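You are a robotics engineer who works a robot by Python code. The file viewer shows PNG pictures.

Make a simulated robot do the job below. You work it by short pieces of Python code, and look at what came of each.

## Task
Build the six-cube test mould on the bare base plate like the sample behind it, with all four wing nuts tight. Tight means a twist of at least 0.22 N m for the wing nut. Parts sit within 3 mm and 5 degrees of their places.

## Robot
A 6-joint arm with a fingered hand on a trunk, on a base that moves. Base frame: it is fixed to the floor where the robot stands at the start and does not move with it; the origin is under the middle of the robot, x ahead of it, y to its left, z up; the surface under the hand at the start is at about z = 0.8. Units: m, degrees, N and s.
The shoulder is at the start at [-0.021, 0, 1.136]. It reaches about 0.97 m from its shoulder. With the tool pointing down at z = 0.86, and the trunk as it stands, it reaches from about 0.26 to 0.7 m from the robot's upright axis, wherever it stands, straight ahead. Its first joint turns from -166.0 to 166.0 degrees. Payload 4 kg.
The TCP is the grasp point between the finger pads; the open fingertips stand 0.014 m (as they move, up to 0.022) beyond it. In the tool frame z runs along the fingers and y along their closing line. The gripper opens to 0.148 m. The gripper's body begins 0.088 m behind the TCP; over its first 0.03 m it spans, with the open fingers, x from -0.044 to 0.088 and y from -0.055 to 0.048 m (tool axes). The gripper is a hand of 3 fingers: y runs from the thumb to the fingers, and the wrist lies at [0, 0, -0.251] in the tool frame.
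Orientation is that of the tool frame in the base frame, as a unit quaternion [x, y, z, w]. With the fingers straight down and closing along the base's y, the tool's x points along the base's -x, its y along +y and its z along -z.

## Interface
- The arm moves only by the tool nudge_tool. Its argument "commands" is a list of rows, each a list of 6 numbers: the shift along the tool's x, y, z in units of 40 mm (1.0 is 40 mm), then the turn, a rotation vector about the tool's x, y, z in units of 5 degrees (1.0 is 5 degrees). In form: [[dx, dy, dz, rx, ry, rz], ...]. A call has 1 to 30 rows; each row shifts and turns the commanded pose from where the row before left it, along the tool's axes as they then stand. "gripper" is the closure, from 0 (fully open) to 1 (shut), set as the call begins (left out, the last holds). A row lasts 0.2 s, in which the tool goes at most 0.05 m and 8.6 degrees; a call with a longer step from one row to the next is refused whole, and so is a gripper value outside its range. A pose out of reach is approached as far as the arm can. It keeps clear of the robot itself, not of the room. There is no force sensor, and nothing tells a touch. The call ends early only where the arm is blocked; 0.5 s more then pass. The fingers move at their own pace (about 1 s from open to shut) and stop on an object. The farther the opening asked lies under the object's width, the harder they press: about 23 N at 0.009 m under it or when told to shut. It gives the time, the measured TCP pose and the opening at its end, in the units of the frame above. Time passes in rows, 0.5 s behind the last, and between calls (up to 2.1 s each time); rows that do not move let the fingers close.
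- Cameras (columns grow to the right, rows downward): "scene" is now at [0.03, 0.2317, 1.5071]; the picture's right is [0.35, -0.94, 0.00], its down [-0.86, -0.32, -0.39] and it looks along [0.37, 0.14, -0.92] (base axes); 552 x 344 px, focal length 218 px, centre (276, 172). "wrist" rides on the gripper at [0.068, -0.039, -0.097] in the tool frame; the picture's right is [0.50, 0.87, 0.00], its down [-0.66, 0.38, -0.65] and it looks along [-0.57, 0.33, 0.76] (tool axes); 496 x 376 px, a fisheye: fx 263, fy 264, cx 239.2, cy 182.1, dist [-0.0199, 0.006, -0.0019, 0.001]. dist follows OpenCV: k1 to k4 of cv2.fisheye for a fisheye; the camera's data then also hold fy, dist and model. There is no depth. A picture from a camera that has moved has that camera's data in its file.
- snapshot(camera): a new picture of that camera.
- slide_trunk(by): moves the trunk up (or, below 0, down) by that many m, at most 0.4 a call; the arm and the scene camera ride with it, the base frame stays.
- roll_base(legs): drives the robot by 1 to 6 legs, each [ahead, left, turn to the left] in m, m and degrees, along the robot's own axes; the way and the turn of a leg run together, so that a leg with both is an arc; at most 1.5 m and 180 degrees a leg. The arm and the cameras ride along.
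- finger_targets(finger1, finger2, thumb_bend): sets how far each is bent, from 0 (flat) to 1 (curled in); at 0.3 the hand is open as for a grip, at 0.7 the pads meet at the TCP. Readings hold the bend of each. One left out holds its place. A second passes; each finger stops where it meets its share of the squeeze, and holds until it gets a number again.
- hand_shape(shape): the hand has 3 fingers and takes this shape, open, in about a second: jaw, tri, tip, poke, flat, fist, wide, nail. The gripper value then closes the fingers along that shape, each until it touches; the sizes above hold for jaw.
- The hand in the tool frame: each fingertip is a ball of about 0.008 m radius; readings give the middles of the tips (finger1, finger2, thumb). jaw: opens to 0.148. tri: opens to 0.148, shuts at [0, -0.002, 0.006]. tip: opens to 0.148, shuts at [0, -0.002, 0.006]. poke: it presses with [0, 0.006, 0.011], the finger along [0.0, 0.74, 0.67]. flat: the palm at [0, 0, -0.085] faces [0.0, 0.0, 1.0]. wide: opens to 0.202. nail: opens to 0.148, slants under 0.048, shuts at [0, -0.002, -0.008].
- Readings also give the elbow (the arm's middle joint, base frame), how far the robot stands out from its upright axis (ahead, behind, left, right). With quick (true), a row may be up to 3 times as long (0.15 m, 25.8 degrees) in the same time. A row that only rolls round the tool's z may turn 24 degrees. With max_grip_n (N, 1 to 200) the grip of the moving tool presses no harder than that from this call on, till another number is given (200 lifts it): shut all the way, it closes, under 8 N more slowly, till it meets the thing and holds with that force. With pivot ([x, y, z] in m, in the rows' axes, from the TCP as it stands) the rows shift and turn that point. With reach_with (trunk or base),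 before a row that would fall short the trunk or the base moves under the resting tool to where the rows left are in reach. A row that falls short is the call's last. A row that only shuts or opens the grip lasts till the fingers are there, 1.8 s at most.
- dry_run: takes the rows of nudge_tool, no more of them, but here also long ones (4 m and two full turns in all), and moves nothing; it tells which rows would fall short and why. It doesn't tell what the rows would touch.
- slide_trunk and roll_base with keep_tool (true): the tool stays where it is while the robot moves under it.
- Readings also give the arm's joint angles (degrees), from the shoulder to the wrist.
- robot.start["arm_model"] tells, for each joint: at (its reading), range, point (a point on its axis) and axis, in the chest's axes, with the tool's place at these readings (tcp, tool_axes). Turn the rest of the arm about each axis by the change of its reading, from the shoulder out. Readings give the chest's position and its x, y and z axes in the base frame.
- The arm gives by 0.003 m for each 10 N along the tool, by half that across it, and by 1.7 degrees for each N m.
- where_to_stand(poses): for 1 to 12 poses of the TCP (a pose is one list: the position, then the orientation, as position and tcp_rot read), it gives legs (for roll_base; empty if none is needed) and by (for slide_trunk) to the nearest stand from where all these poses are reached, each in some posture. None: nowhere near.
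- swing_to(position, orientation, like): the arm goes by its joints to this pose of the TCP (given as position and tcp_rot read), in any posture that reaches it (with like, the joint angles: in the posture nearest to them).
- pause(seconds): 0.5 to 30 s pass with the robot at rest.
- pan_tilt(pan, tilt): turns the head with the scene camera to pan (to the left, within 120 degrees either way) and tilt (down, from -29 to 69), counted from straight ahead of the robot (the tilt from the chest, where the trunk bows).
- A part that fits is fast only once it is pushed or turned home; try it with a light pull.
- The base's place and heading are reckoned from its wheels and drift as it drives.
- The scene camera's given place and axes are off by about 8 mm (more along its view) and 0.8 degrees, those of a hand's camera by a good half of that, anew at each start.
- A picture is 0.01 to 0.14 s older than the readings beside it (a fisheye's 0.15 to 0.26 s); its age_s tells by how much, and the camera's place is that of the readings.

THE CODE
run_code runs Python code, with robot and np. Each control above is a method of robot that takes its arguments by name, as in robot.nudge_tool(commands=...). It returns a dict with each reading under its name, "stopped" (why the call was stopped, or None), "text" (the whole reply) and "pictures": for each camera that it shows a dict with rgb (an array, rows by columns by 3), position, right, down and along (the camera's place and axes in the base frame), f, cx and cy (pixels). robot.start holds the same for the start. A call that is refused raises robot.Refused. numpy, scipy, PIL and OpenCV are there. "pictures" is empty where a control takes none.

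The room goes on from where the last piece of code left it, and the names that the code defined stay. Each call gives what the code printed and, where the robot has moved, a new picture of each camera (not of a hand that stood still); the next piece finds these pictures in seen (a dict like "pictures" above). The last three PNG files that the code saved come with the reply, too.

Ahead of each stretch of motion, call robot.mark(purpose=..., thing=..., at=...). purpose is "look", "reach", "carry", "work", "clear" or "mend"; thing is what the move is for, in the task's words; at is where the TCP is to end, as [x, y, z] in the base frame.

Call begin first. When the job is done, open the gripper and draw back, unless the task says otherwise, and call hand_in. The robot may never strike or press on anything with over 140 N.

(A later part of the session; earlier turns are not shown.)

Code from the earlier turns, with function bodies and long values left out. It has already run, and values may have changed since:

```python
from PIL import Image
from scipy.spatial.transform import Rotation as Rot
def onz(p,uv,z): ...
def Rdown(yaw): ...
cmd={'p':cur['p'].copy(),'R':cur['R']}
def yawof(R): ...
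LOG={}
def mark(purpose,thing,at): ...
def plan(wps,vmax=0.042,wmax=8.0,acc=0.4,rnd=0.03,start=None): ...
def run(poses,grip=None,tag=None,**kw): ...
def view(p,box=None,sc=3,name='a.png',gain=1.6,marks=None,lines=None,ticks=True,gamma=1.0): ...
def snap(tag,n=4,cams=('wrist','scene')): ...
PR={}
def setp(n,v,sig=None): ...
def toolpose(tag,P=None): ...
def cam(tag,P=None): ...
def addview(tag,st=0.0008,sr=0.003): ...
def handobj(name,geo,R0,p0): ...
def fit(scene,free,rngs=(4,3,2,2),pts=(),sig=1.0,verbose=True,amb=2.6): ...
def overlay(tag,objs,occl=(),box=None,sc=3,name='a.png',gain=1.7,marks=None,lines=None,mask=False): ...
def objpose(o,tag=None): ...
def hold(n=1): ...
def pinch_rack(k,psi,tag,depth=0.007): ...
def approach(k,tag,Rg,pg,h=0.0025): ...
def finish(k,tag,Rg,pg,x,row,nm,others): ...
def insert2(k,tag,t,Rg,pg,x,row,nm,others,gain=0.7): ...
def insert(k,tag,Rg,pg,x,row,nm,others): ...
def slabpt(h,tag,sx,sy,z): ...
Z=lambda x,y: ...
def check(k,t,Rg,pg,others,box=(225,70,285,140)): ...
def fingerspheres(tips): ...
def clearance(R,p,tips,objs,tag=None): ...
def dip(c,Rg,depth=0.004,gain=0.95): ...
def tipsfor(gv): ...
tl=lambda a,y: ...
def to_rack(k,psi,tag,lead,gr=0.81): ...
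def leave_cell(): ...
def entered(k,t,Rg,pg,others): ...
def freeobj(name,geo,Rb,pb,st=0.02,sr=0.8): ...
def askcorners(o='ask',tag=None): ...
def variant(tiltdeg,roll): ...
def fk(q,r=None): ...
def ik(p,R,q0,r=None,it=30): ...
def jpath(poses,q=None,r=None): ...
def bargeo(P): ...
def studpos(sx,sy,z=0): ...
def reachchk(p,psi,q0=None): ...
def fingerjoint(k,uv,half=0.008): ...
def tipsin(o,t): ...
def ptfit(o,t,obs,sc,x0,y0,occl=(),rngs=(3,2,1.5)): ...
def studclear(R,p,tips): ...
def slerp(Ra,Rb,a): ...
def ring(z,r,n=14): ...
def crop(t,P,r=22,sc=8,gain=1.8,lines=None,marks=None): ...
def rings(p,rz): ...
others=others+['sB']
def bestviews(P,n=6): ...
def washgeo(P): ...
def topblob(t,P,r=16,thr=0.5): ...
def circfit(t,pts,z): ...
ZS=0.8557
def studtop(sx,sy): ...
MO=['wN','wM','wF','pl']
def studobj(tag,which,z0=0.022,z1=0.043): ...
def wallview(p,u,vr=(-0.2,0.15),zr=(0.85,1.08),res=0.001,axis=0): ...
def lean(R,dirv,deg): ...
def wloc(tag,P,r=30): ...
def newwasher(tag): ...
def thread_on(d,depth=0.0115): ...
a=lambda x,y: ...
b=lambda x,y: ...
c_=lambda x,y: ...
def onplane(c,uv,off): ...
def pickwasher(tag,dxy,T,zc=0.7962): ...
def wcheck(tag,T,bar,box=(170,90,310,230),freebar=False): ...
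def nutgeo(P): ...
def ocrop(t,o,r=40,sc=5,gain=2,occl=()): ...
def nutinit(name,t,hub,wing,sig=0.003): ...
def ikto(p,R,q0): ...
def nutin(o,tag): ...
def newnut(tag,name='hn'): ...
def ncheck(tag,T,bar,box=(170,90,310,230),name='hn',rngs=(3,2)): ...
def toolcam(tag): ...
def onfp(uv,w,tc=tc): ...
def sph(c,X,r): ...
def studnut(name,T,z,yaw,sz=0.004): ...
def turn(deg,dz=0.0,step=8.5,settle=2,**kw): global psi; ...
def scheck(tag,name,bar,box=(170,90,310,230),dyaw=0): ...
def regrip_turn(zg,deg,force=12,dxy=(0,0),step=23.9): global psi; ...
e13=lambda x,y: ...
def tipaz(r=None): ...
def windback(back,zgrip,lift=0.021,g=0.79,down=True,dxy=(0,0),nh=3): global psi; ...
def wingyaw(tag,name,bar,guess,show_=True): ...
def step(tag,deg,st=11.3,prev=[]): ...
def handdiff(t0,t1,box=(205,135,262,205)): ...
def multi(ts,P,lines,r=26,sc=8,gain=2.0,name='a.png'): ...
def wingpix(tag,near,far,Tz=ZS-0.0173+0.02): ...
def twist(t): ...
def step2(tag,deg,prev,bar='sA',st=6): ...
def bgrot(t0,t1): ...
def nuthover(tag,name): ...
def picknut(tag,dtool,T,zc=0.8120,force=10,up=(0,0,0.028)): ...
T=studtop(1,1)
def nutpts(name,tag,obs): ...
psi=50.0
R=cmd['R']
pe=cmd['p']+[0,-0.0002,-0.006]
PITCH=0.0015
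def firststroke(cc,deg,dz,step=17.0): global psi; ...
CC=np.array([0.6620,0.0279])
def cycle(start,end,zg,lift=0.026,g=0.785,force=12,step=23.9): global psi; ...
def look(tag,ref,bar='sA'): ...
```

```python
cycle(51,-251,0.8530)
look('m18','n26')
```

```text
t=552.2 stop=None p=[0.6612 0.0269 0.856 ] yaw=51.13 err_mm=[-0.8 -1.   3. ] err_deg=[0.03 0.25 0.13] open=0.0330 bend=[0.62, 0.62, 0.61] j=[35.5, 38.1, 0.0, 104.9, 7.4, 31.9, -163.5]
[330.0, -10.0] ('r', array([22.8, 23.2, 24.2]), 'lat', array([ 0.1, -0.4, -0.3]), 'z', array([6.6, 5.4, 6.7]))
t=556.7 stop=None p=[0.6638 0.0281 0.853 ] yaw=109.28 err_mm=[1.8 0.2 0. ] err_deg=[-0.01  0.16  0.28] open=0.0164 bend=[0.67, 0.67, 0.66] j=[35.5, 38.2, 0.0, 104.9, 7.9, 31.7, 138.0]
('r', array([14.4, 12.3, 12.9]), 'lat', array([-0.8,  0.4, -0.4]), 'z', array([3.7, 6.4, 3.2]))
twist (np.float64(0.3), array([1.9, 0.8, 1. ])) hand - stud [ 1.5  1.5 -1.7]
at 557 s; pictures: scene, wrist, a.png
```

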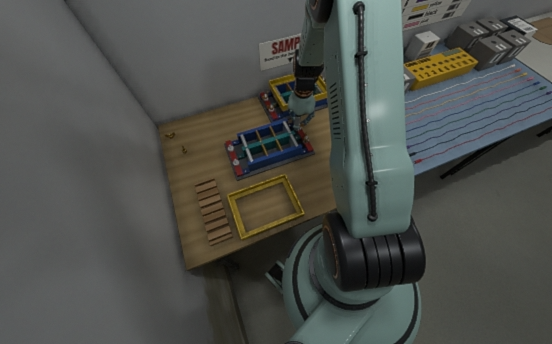

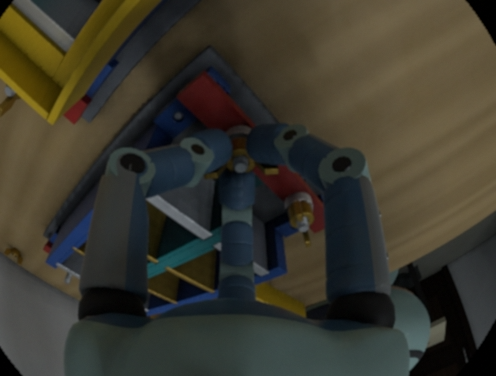

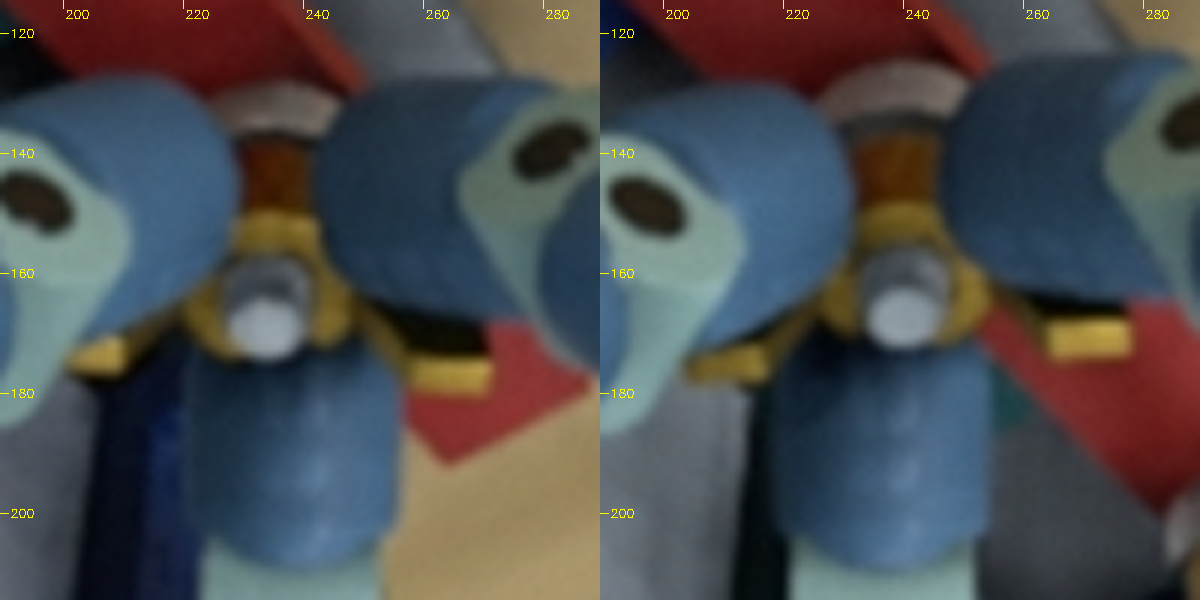

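```python
import inspect
mark('work','wing nut',np.r_[CC,0.8517])
cycle(53,-251,0.8517); look('m19','n33')
```

```text
t=562.2 stop=None p=[0.6625 0.0274 0.8529] yaw=53.13 err_mm=[ 0.5 -0.5  1.2] err_deg=[0.   0.   0.13] open=0.0320 bend=[0.61, 0.62, 0.61] j=[35.5, 38.2, 0.0, 105.0, 7.6, 31.4, -165.8]
[340.0, 0.0] ('r', array([24.5, 23.1, 23.6]), 'lat', array([ 0.3,  0.4, -0.7]), 'z', array([5.9, 6.1, 5.6]))
t=566.5 stop=None p=[0.661  0.0265 0.8521] yaw=109.12 err_mm=[-1.  -1.4  0.4] err_deg=[-0.02  0.32  0.12] open=0.0140 bend=[0.68, 0.67, 0.66] j=[35.6, 38.3, 0.0, 104.9, 7.3, 31.6, 138.6]
('r', array([12.6, 13.8, 14.6]), 'lat', array([-0.1, -1.3,  0.4]), 'z', array([5. , 4.9, 4.9]))
twist (np.float64(0.85), array([ 0.4, -1.4,  1. ])) hand - stud [ 0.  -0.7 -3. ]
at 567 s; pictures: scene, wrist, a.png
```

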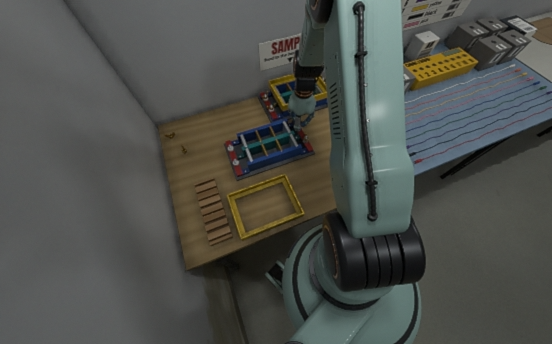

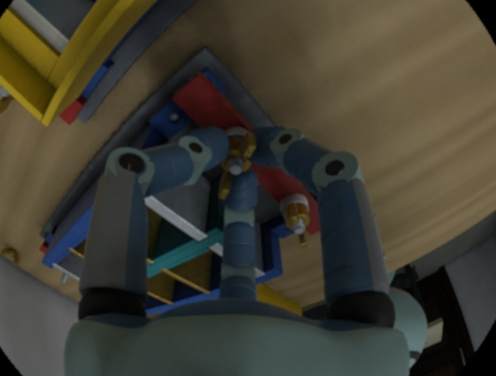

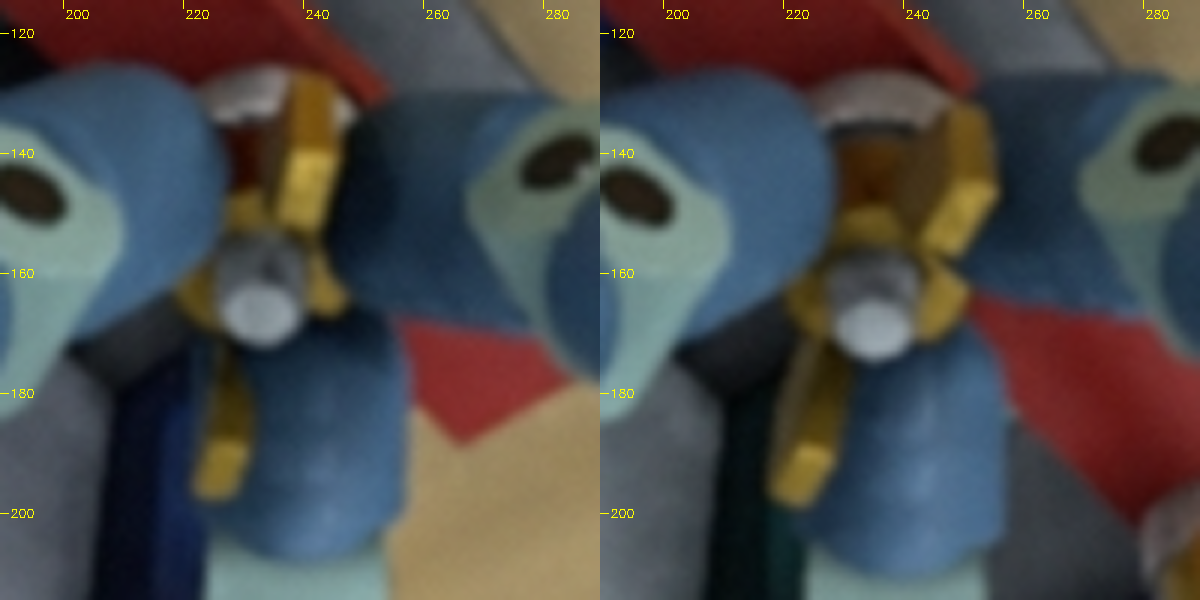

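```python
for t in ['m16','m17','m18','m19','n31','n32','n33','n34','n35','n36','n37','n38']:
    try: print(t,twist(t),round(yawof(LOG[t]['cR']),1),LOG[t]['cp'].round(4))
    except Exception as e: print(t,'-',e)
fit({'m19':(MO+['sA'],others)},['m19_'],verbose=1); print(twist('m19'))
overlay('m19',MO+['sA'],box=(20,20,400,330),sc=3,gain=2)
```

```text
m16 (np.float64(-0.01), array([ 0. , -1.8,  1.8])) 109.0 [0.662  0.0279 0.8543]
m17 (np.float64(1.2), array([-1. ,  1.1,  0.1])) 109.0 [0.662  0.0279 0.8542]
m18 (np.float64(0.3), array([1.9, 0.8, 1. ])) 109.0 [0.662  0.0279 0.853 ]
m19 (np.float64(0.85), array([ 0.4, -1.4,  1. ])) 109.0 [0.662  0.0279 0.8517]
n31 (np.float64(0.21), array([ 2. , -2.2,  1.5])) -163.0 [0.5952 0.0295 0.8515]
n32 (np.float64(0.05), array([ 0.4, -2.2,  1.3])) 153.0 [0.5952 0.0295 0.8515]
n33 (np.float64(0.19), array([-0.1, -1.6,  1.4])) 109.0 [0.5952 0.0295 0.8515]
n34 (np.float64(0.32), array([0.7, 0.3, 2.5])) 5.5 [0.5952 0.0295 0.8755]
n35 (np.float64(0.05), array([3. , 0.7, 1.9])) -124.5 [0.5952 0.0295 0.8515]
n36 (np.float64(-0.02), array([2.9, 0.3, 1.3])) -166.5 [0.5952 0.0295 0.8515]
n37 (np.float64(-0.28), array([ 1.4, -2.4,  1.3])) 151.5 [0.5952 0.0295 0.8515]
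n38 (np.float64(-0.04), array([ 2.8, -0.8,  1.3])) 109.5 [0.5952 0.0295 0.8515]
m19/wN n=114 mad=0.23; m19/wM n=94 mad=0.43; m19/wF n=188 mad=0.40; m19/pl n=220 mad=0.73; m19/sA n=109 mad=0.47; 
(np.float64(0.85), array([ 0.4, -1.4,  1. ]))
at 567 s; pictures: a.png
```

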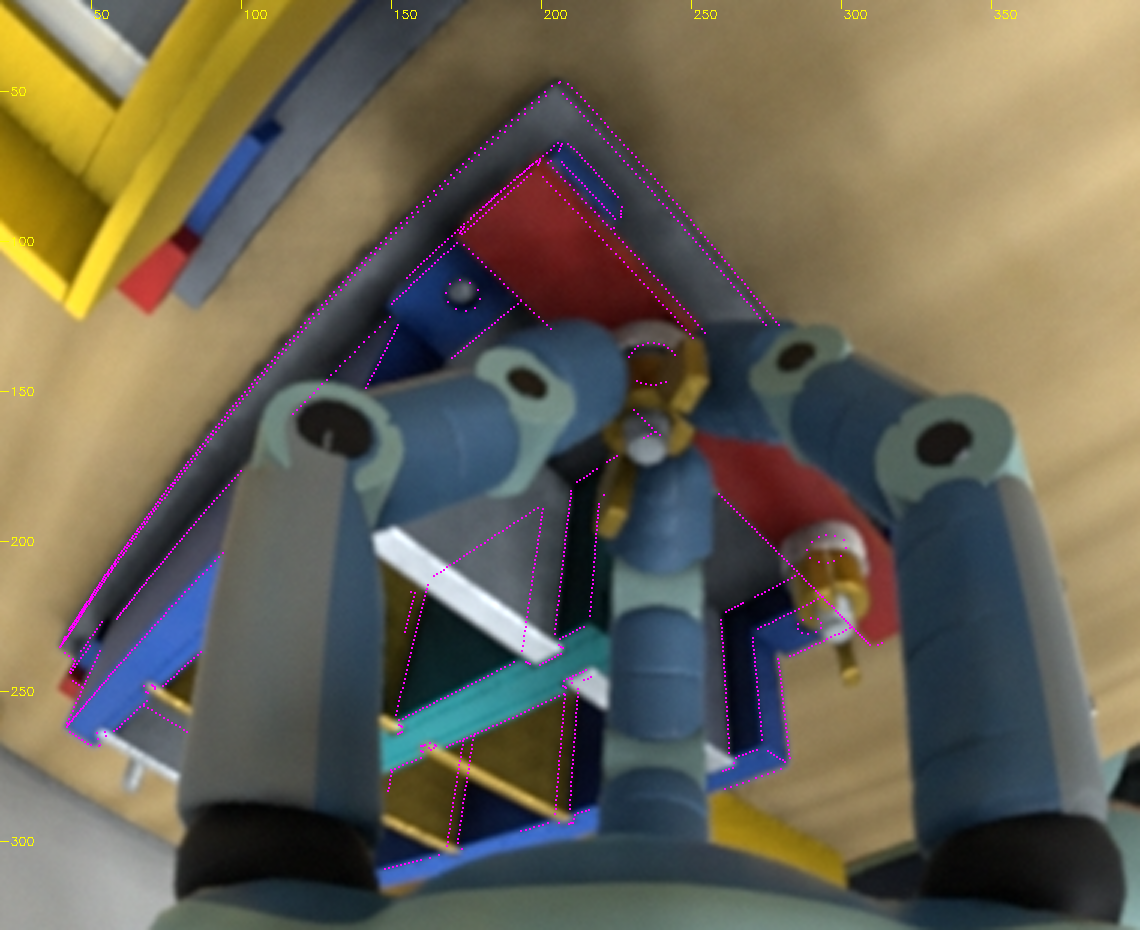

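```python
print({k:round(PR[k],4) for k in PR if k.startswith('hn_')})
def nutyaw(tag,yaw0,z0=0.0155):
    handobj('hn','nut',np.diag([-1.,1,-1])@Rot.from_euler('z',yaw0,degrees=True).as_matrix(),[0,0,0])
    for k,x in zip('xyz',(0,-0.0005,z0)): setp('hn_t'+k,x,0.001); setp('hn_r'+k,0,0.15 if k=='z' else 0.02)
    fit({tag:(['hn'],[])},['hn_'],rngs=(5,3,2,1.5),amb=1.5,verbose=0)
    nutin('hn',tag); Ro,po=objpose('hn',tag); print('nut-stud',((po-T)*1000).round(1),'wing yaw',round(np.degrees(np.arctan2(Ro[1,0],Ro[0,0]))%180,1))
    overlay(tag,['hn'],box=(185,105,295,215),sc=8,gain=2.4)
nutyaw('m19',136)
```

```text
{'hn_tx': np.float64(-0.0019), 'hn_rx': np.float64(0.0198), 'hn_ty': np.float64(-0.0022), 'hn_ry': np.float64(0.0524), 'hn_tz': np.float64(0.0134), 'hn_rz': np.float64(-0.1425)}
hn in hand [-0.3  0.4 15. ] yaw,pitch,roll [141.9   0.2   0.3]
nut-stud [ -0.6  -0.6 -18. ] wing yaw 71.8
at 567 s; pictures: a.png
```

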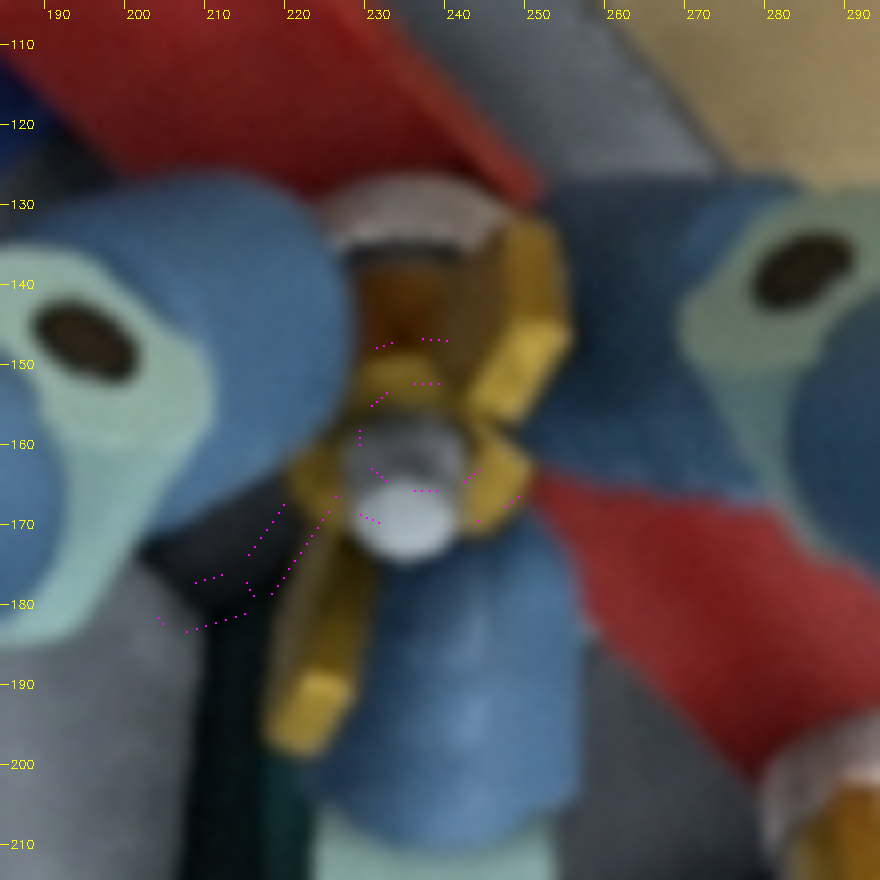

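```python
nutyaw('m19',15,0.0145)
```

```text
hn in hand [-0.4  0.  14.1] yaw,pitch,roll [17.4  0.2 -0.2]
nut-stud [ -0.2  -0.3 -17.1] wing yaw 127.2
at 567 s; pictures: a.png
```

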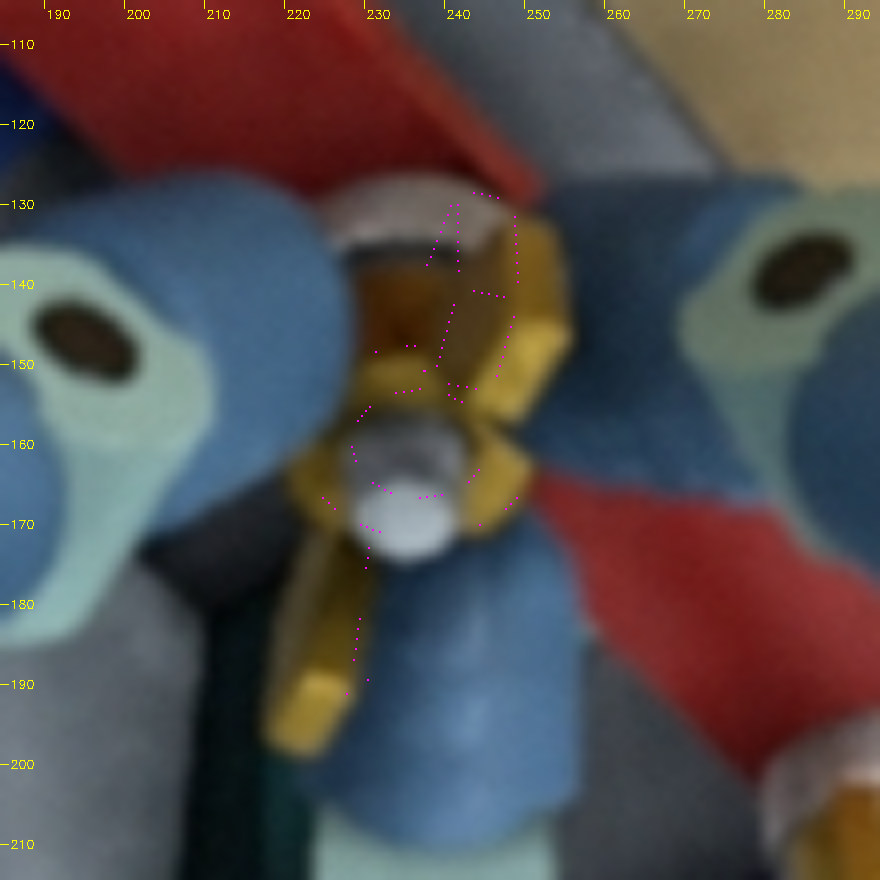

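```python
nutyaw('m19',5,0.0135)
nutpts('hn','m19',dict(no=(220.7,197.5),ni=(224.8,189.5),fi=(246,156),fo=(252.5,145.5)))
Ro,po=objpose('hn','m19'); print('nut-stud',((po-T)*1000).round(1),'wing yaw',round(np.degrees(np.arctan2(Ro[1,0],Ro[0,0]))%180,1))
```

```text
hn in hand [-0.9 -0.6 13.2] yaw,pitch,roll [ 5.4  0.4 -0. ]
nut-stud [  0.2   0.3 -16.2] wing yaw 115.3
m19/hn n=64 mad=0.57; pts [-0.6  0.1  0.3  0.1  0.3 -0.1  0.4 -0.1]
hn_tx=-1.13(0.52), hn_rx=-0.36(0.83), hn_ty=-0.39(0.32), hn_ry=-0.10(0.99), hn_tz=13.46(0.64), hn_rz=-178.91(0.47)
hn in hand [-1.1 -0.4 13.5] yaw,pitch,roll [-176.1   -0.2   -0.1]
tips in object frame [array([11.7, -7.4,  8.4]), array([-10.6,  -7.7,   8.6]), array([ 2.5, 14.1,  8.6])]
nut-stud [ -0.1   0.4 -16.5] wing yaw 113.8
at 567 s; pictures: a.png
```

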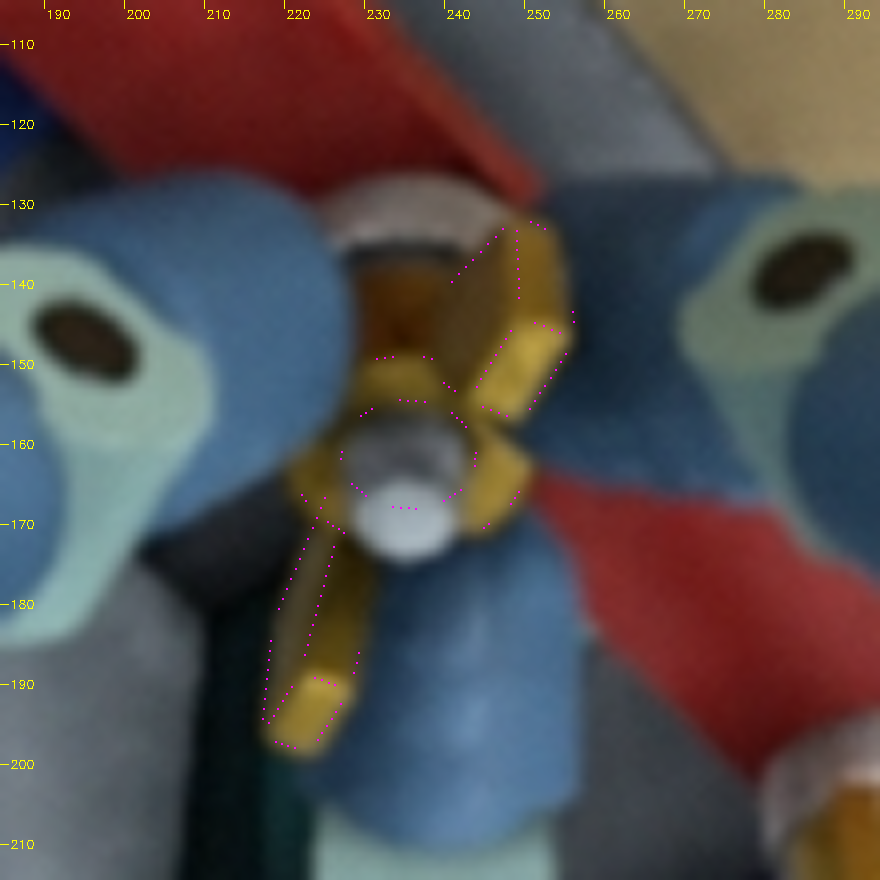

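```python
mark('work','wing nut',np.r_[CC,0.8505])
cycle(53,-150,0.8505); look('m20','m19')
```

```text
t=572.0 stop=None p=[0.6639 0.0263 0.8533] yaw=53.04 err_mm=[ 1.9 -1.6  2.8] err_deg=[-0.04  0.11  0.04] open=0.0333 bend=[0.61, 0.62, 0.61] j=[35.6, 38.4, 0.0, 104.6, 7.6, 31.8, -165.6]
[340.0, 0.0] ('r', array([24.5, 23.6, 24.5]), 'lat', array([-0.3, -0.5,  0. ]), 'z', array([5.9, 5.3, 5.3]))
t=575.5 stop=None p=[0.6591 0.0294 0.851 ] yaw=-149.60 err_mm=[-2.9  1.5  0.5] err_deg=[0.06 0.36 0.4 ] open=0.0096 bend=[0.66, 0.68, 0.69] j=[35.5, 38.3, 0.0, 105.3, 7.6, 31.4, 37.1]
('r', array([15.5, 13. , 10.6]), 'lat', array([-1. ,  0.8,  0. ]), 'z', array([5.4, 4.5, 6.1]))
twist (np.float64(0.03), array([-2.3,  1. ,  0.5])) hand - stud [-2.7  1.7 -4.7]
at 576 s; pictures: scene, wrist, a.png
```

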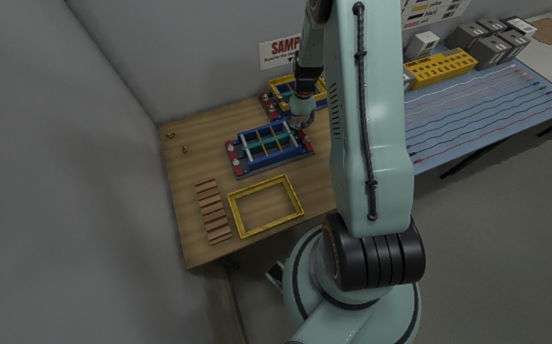

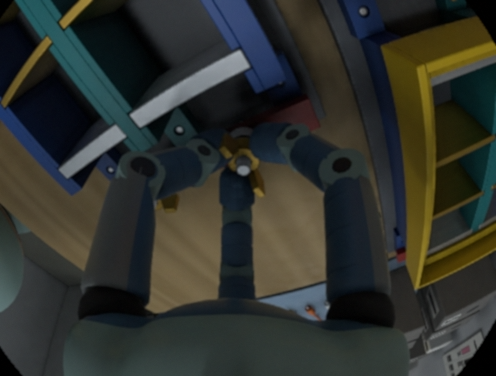

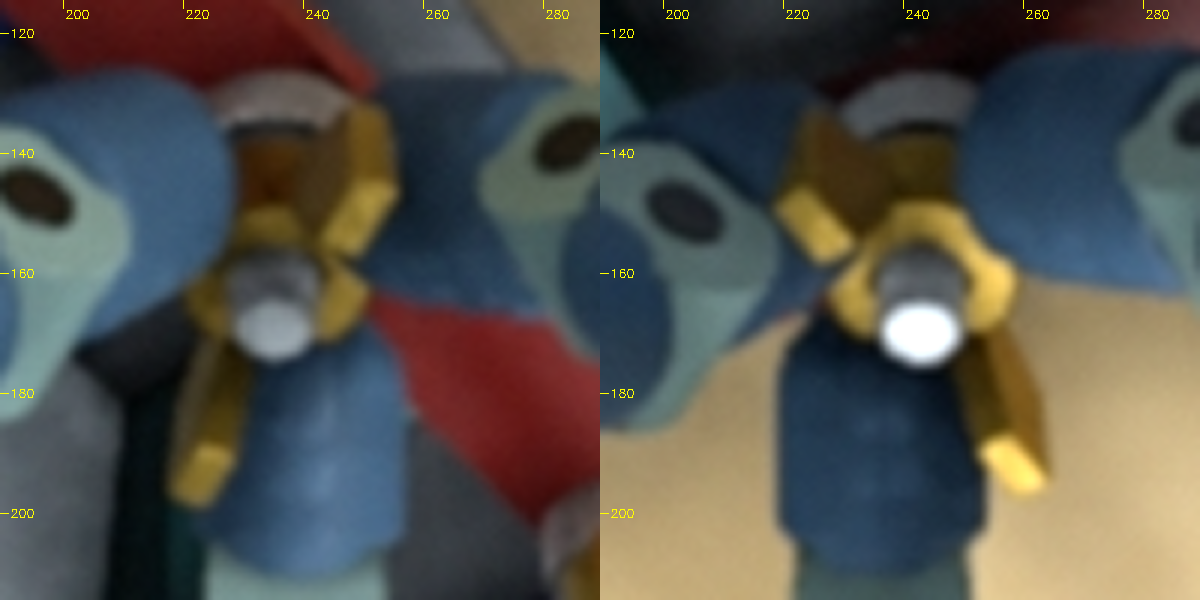

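```python
step2('m21',45,'m20',st=15)
```

```text
t=576.7 stop=None p=[0.6608 0.03   0.8518] yaw=165.22 err_mm=[-1.2  2.1  1.3] err_deg=[0.08 0.33 0.22] open=0.0096 bend=[0.66, 0.68, 0.69] j=[35.5, 38.3, 0.0, 105.2, 8.0, 31.3, 82.0]
[[0.0152, 0.0077, 0.0064], [-0.0116, 0.0058, 0.0045], [0.0, -0.0106, 0.0061]]
('r', array([17. , 13. , 10.6]), 'lat', array([-0.9,  0.8,  0. ]), 'z', array([6.4, 4.5, 6.1]))
twist (np.float64(0.6), array([-1.2,  2.6,  0.4]))
at 577 s; pictures: scene, wrist, a.png
```

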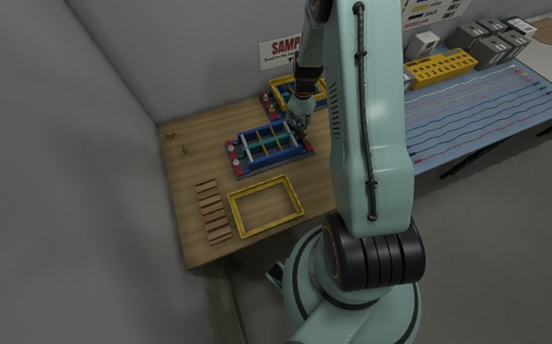

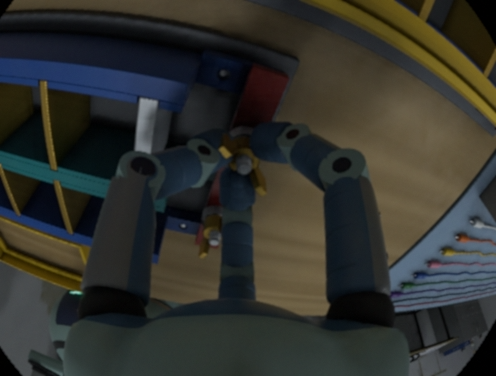

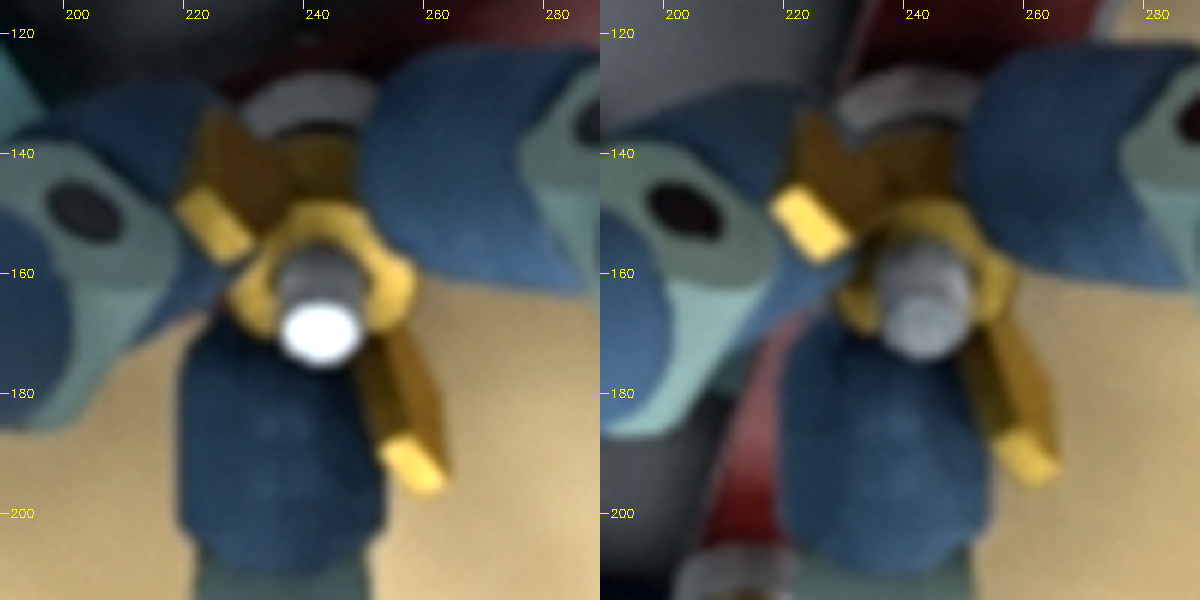

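```python
snap('m21b'); addview('m21b',st=0.001,sr=0.008); fit({'m21b':(MO+['sA'],others)},['m21b_'],verbose=1); print(twist('m21b'),bgrot('m21','m21b'))
for t in ['n39','n40','n41','n42','n43','n44','n45','n46']:
    try: print(t,twist(t),round(yawof(LOG[t]['cR']),1),LOG[t]['cp'].round(4))
    except Exception as e: print(t,'-',e)
overlay('m21b',MO+['sA'],box=(0,10,380,310),sc=3,gain=2)
```

```text
m21b/wN n=143 mad=0.78; m21b/wM n=97 mad=0.40; m21b/wF n=221 mad=0.52; m21b/pl n=164 mad=0.59; m21b/sA n=135 mad=0.37; 
(np.float64(0.62), array([-1.2,  2.6,  0.4])) (array([-0.  , -0.  ,  0.  , -0.  ,  0.01,  0.01]), 79, np.float64(0.01))
n39 (np.float64(0.27), array([-0. , -0.1,  1.2])) 19.5 [0.5952 0.0295 0.8512]
n40 (np.float64(0.16), array([0.3, 0.9, 1.6])) 7.5 [0.5952 0.0295 0.8512]
n41 (np.float64(0.48), array([1.4, 1.8, 1.3])) -17.5 [0.5952 0.0295 0.8512]
n42 (np.float64(0.61), array([1.4, 1.9, 1.6])) -29.5 [0.5952 0.0295 0.8512]
n43 (np.float64(0.75), array([1.9, 1.6, 1.6])) -41.5 [0.5952 0.0295 0.8512]
n44 (np.float64(0.51), array([2.3, 1.3, 2. ])) -53.5 [0.5952 0.0295 0.8512]
n45 (np.float64(0.11), array([ 1. , -0.3,  2.7])) -53.5 [0.5952 0.0295 0.8512]
n46 - 'n46'
at 577 s; pictures: a.png
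```

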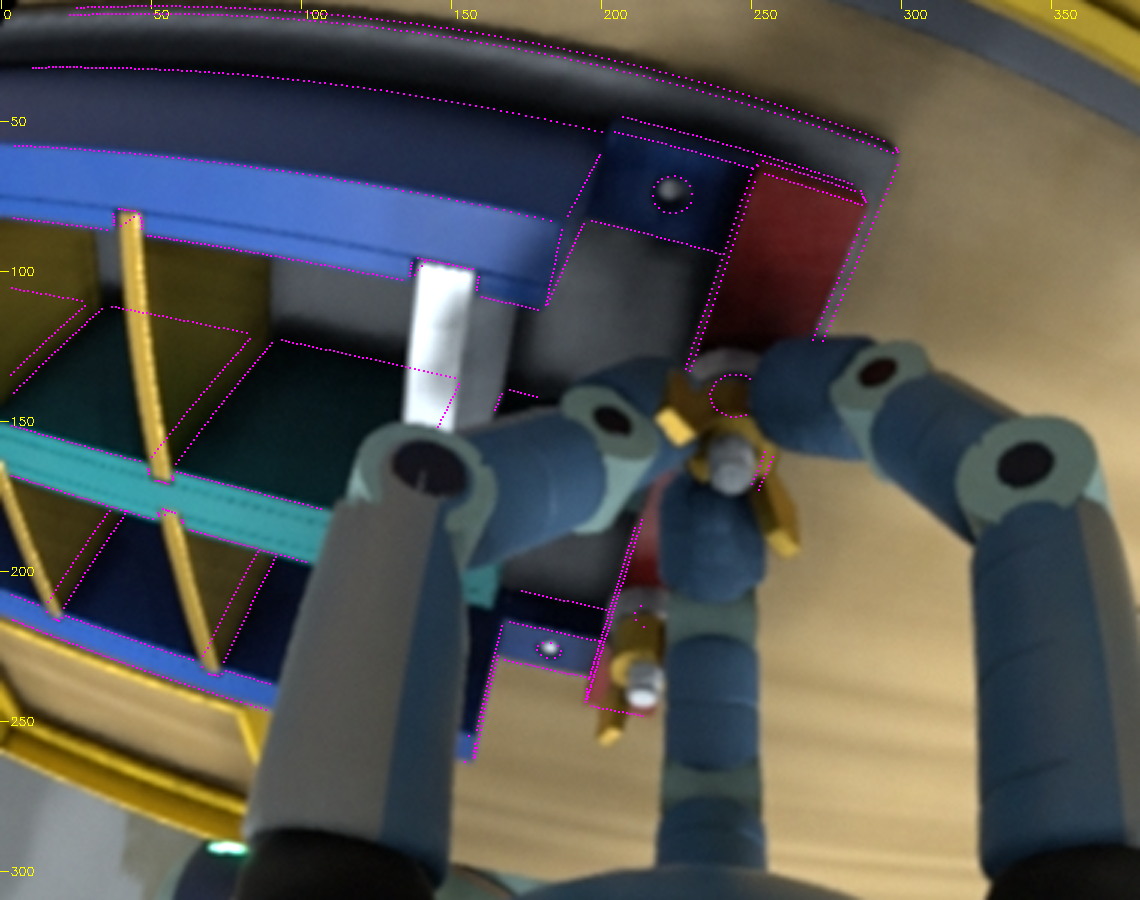

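```python
step2('m22',22,'m21',st=8); print(psi)
```

```text
t=577.8 stop=None p=[0.6619 0.0314 0.8515] yaw=143.24 err_mm=[-0.1  3.5  1. ] err_deg=[0.14 0.31 0.24] open=0.0094 bend=[0.65, 0.68, 0.69] j=[35.4, 38.4, 0.0, 105.1, 7.9, 31.5, 104.1]
[[0.015, 0.008, 0.0061], [-0.0108, 0.0077, 0.0046], [0.0, -0.0106, 0.0061]]
('r', array([17. , 13.3, 10.6]), 'lat', array([-0.6, -1.3,  0. ]), 'z', array([6.1, 4.6, 6.1]))
twist (np.float64(0.49), array([-0.3,  3.4,  0.4]))
-217
at 578 s; pictures: scene, wrist, a.png
```

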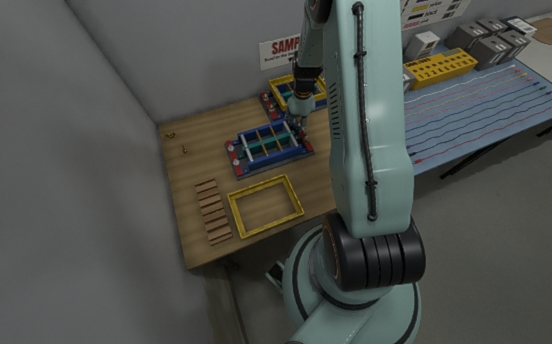

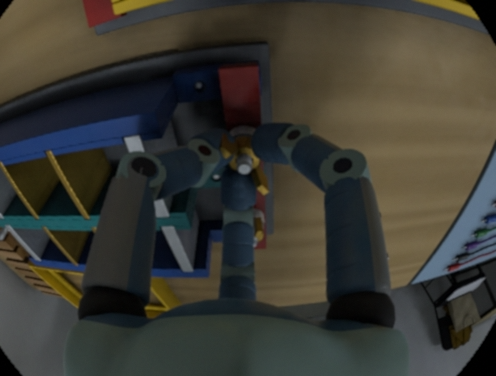

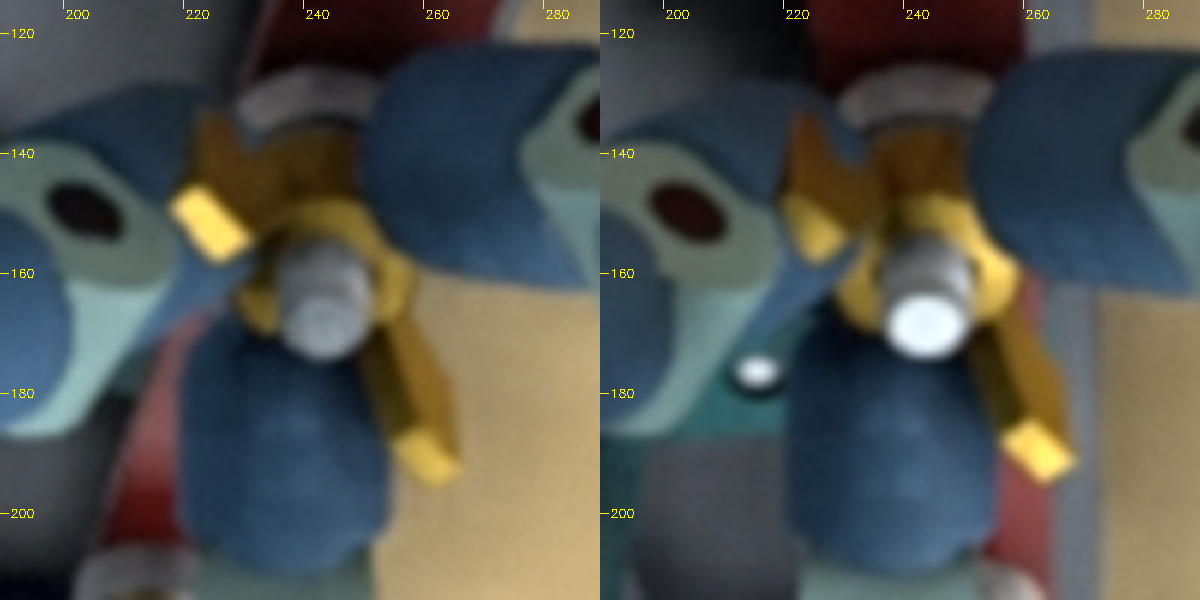

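```python
step2('m23',24,'m22',st=8); print(psi)
```

```text
t=578.8 stop=None p=[0.6618 0.0305 0.85  ] yaw=119.63 err_mm=[-0.2  2.6 -0.5] err_deg=[0.16 0.02 0.63] open=0.0094 bend=[0.65, 0.69, 0.69] j=[35.3, 38.3, 0.0, 105.3, 8.0, 31.2, 127.7]
[[0.0162, 0.0079, 0.0058], [-0.0088, 0.0068, 0.0038], [-0.0005, -0.0105, 0.0057]]
('r', array([18. , 11.1, 10.5]), 'lat', array([-1.3, -1.5, -0.5]), 'z', array([5.8, 3.8, 5.7]))
twist (np.float64(1.0), array([0. , 4.3, 0.7]))
-241
at 579 s; pictures: scene, wrist, a.png
```

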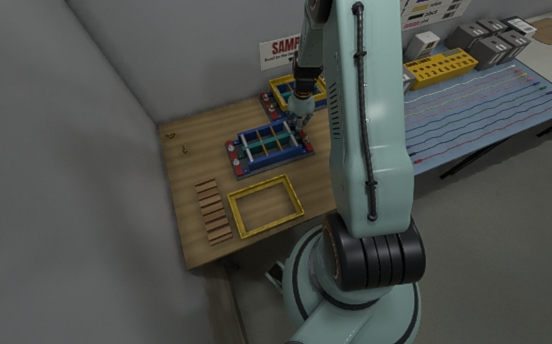

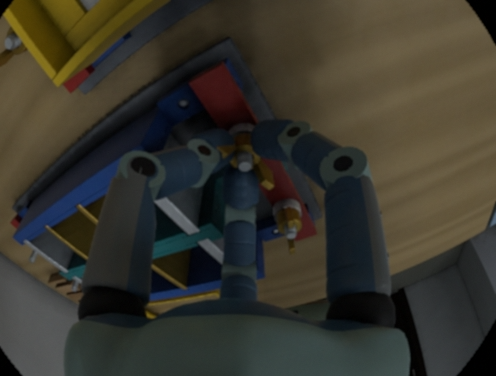

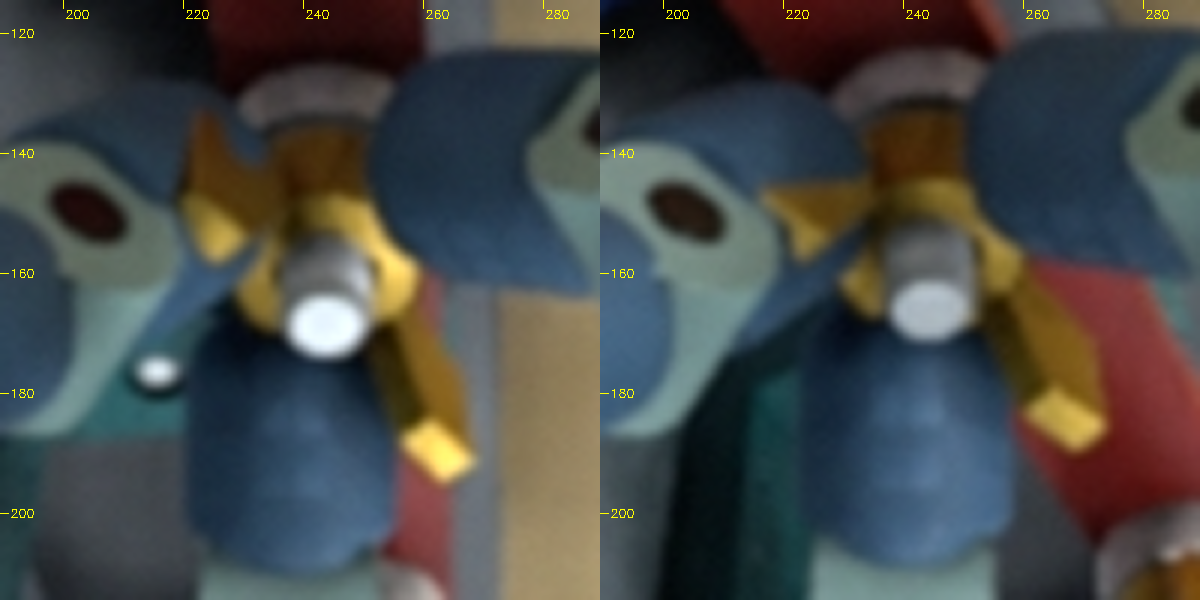

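```python
step2('m24',10,'m23',st=5); print(psi)
```

```text
t=579.7 stop=None p=[0.6622 0.0301 0.8501] yaw=109.63 err_mm=[ 0.2  2.2 -0.4] err_deg=[0.07 0.25 0.63] open=0.0093 bend=[0.66, 0.71, 0.69] j=[35.3, 38.4, 0.0, 105.1, 7.8, 31.4, 138.0]
[[0.0145, 0.0058, 0.0054], [-0.0069, 0.005, 0.0031], [-0.0004, -0.0082, 0.0061]]
('r', array([15.6,  8.5,  8.2]), 'lat', array([-2.2, -0.9, -0.4]), 'z', array([5.4, 3.1, 6.1]))
twist (np.float64(0.88), array([0.6, 3.8, 1.1]))
-251
at 580 s; pictures: scene, wrist, a.png
```

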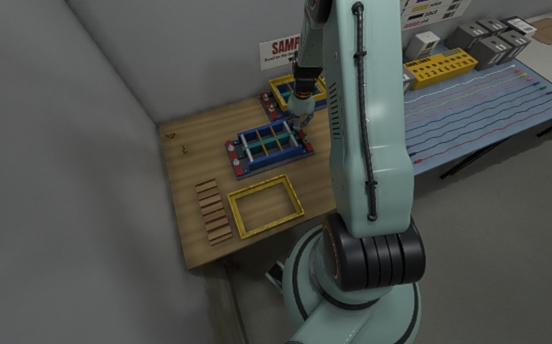

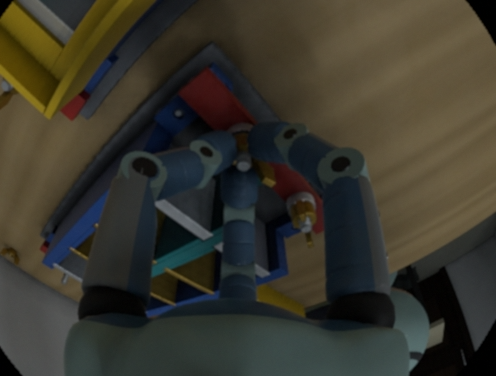

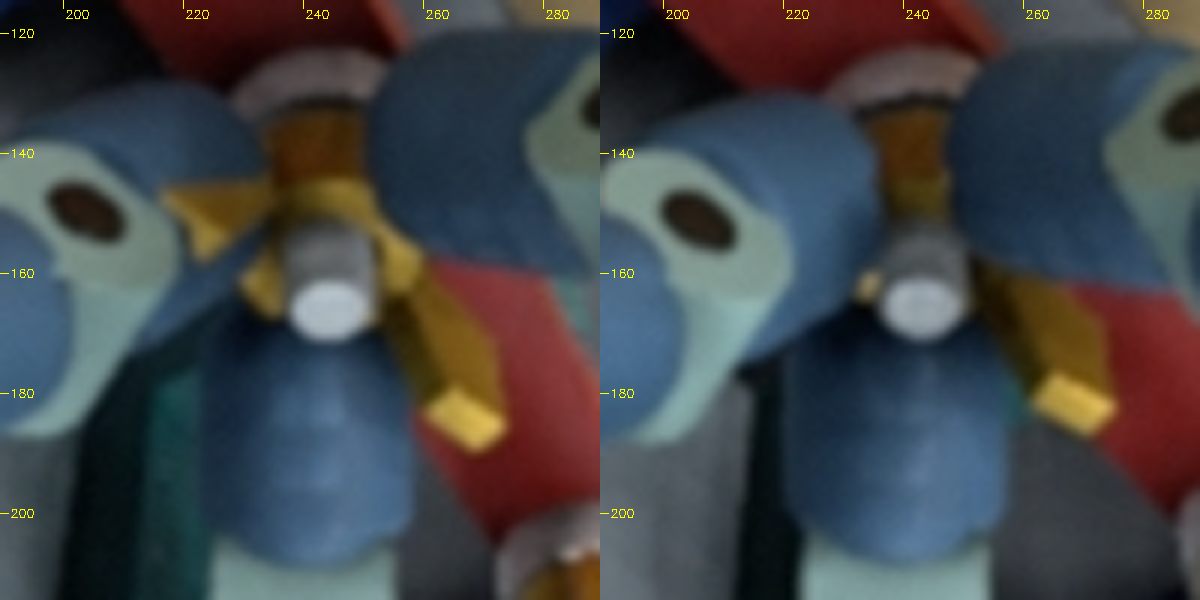

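```python
ims=[view(cam(t),box=(190,115,290,215),sc=4,gain=2.2,name=None) for t in ['n40','n41','n42','n43','n44','n45']]
ims2=[view(cam(t),box=(190,115,290,215),sc=4,gain=2.2,name=None) for t in ['m20','m21','m22','m23','m24','m24']]
Image.fromarray(np.vstack([np.hstack(ims[:3]),np.hstack(ims[3:]),np.hstack(ims2[2:5])])).save('a.png')
for t in ['n39','n40','n41','n42','n43','n44','n45','m16','m17','m18','m19','m20','m21','m22','m23','m24']:
    d=LOG[t]; print(t,[k for k in d.keys()] if t=='n39' else '', 'read-cmd yaw %.2f'%(((yawof(d['R']) if isinstance(d['R'],Rot) else yawof(Rot.from_matrix(d['R'])))-yawof(d['cR'])+180)%360-180), twist(t))
```

```text
n39 ['wrist', 'scene', 'p', 'R', 'r', 'cp', 'cR', 'R0', 'p0', 'lin', 'lin_g'] read-cmd yaw 0.28 (np.float64(0.27), array([-0. , -0.1,  1.2]))
n40  read-cmd yaw 0.15 (np.float64(0.16), array([0.3, 0.9, 1.6]))
n41  read-cmd yaw 0.54 (np.float64(0.48), array([1.4, 1.8, 1.3]))
n42  read-cmd yaw 0.68 (np.float64(0.61), array([1.4, 1.9, 1.6]))
n43  read-cmd yaw 0.74 (np.float64(0.75), array([1.9, 1.6, 1.6]))
n44  read-cmd yaw 0.48 (np.float64(0.51), array([2.3, 1.3, 2. ]))
n45  read-cmd yaw 0.12 (np.float64(0.11), array([ 1. , -0.3,  2.7]))
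m16  read-cmd yaw 0.02 (np.float64(-0.01), array([ 0. , -1.8,  1.8]))
m17  read-cmd yaw 0.38 (np.float64(1.2), array([-1. ,  1.1,  0.1]))
m18  read-cmd yaw 0.28 (np.float64(0.3), array([1.9, 0.8, 1. ]))
m19  read-cmd yaw 0.12 (np.float64(0.85), array([ 0.4, -1.4,  1. ]))
m20  read-cmd yaw 0.40 (np.float64(0.03), array([-2.3,  1. ,  0.5]))
m21  read-cmd yaw 0.22 (np.float64(0.6), array([-1.2,  2.6,  0.4]))
m22  read-cmd yaw 0.24 (np.float64(0.49), array([-0.3,  3.4,  0.4]))
m23  read-cmd yaw 0.63 (np.float64(1.0), array([0. , 4.3, 0.7]))
m24  read-cmd yaw 0.63 (np.float64(0.88), array([0.6, 3.8, 1.1]))
at 580 s; pictures: a.png
```

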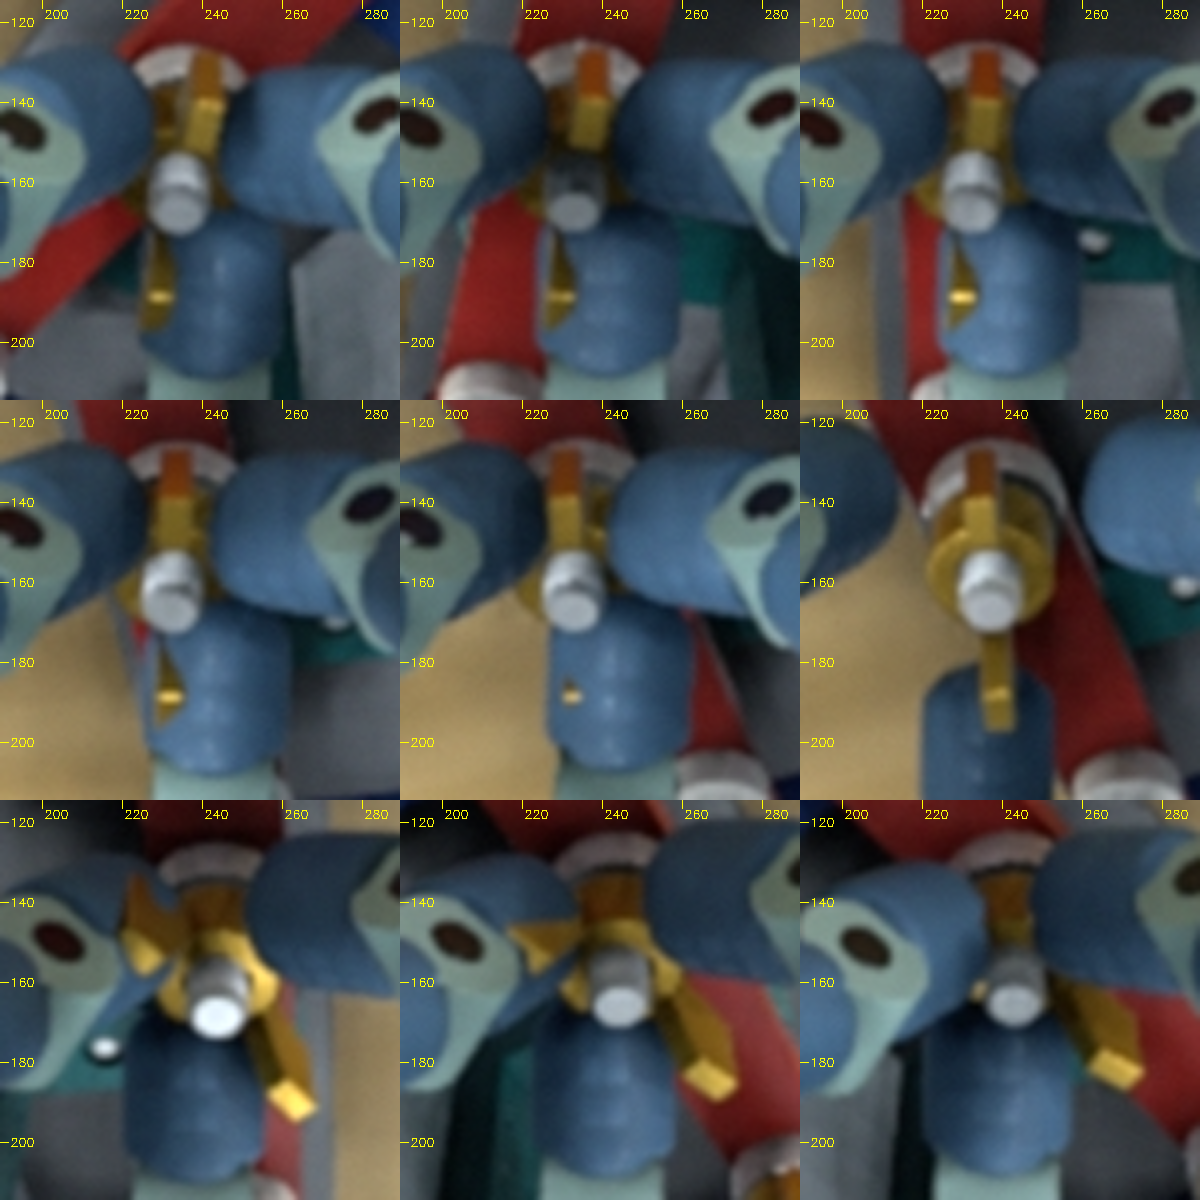

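```python
def wingang(tag,uvs,z=0.8577,Tt=None,stud=None):
    """wing direction from a wing-top pixel (centre of the top face) and the stud top pixel"""
    c=cam(tag); a=onz(c,np.array([uvs],float),z)[0]; s=onz(c,np.array([stud],float),ZS)[0]
    d=a-s; return round(np.degrees(np.arctan2(d[1],d[0])),1), round(np.hypot(*d[:2])*1000,1), ((s-T)*1000).round(1)
for t,w,s in [('m20',(258.5,192),(243,170)),('m21',(260.3,190.7),(243.5,169)),('m22',(262.3,189.3),(243.8,168.7)),('m23',(267,184.2),(244.4,166.3)),('m24',(268.5,181.7),(243,165.7))]:
    print(t,round(yawof(LOG[t]['cR']),1),wingang(t,w,stud=s))
print()
for t,w,s in [('n40',(229.5,192),(234,166)),('n41',(230,192),(233,166)),('n42',(230.5,192),(233,166)),('n43',(232,192),(232,166)),('n44',(232.5,192),(232.5,166)),('n45',(238.8,192),(237,166))]:
    print(t,round(yawof(LOG[t]['cR']),1),wingang(t,w,stud=s))
```

```text
m20 -150.0 (np.float64(-87.3), np.float64(15.7), array([0. , 0.3, 0. ]))
m21 165.0 (np.float64(-129.5), np.float64(15.9), array([-0. ,  0.3,  0. ]))
m22 143.0 (np.float64(-147.5), np.float64(15.9), array([-0.1,  0.6,  0. ]))
m23 119.0 (np.float64(-160.4), np.float64(15.7), array([-0.3,  0.6,  0. ]))
m24 109.0 (np.float64(-163.7), np.float64(16.1), array([0. , 0.7, 0. ]))

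n40 7.5 (np.float64(28.7), np.float64(16.5), array([-66.9,   1.2,   0. ]))
n41 -17.5 (np.float64(6.7), np.float64(16.4), array([-66.8,   1.7,   0. ]))
n42 -29.5 (np.float64(-4.2), np.float64(16.4), array([-66.9,   2. ,   0. ]))
n43 -41.5 (np.float64(-11.4), np.float64(16.3), array([-66.9,   1.5,   0. ]))
n44 -53.5 (np.float64(-23.6), np.float64(16.4), array([-66.7,   1.8,   0. ]))
n45 -53.5 (np.float64(-20.0), np.float64(16.5), array([-66.5,   2. ,   0. ]))
at 580 s; pictures: none, as the robot has not moved
```

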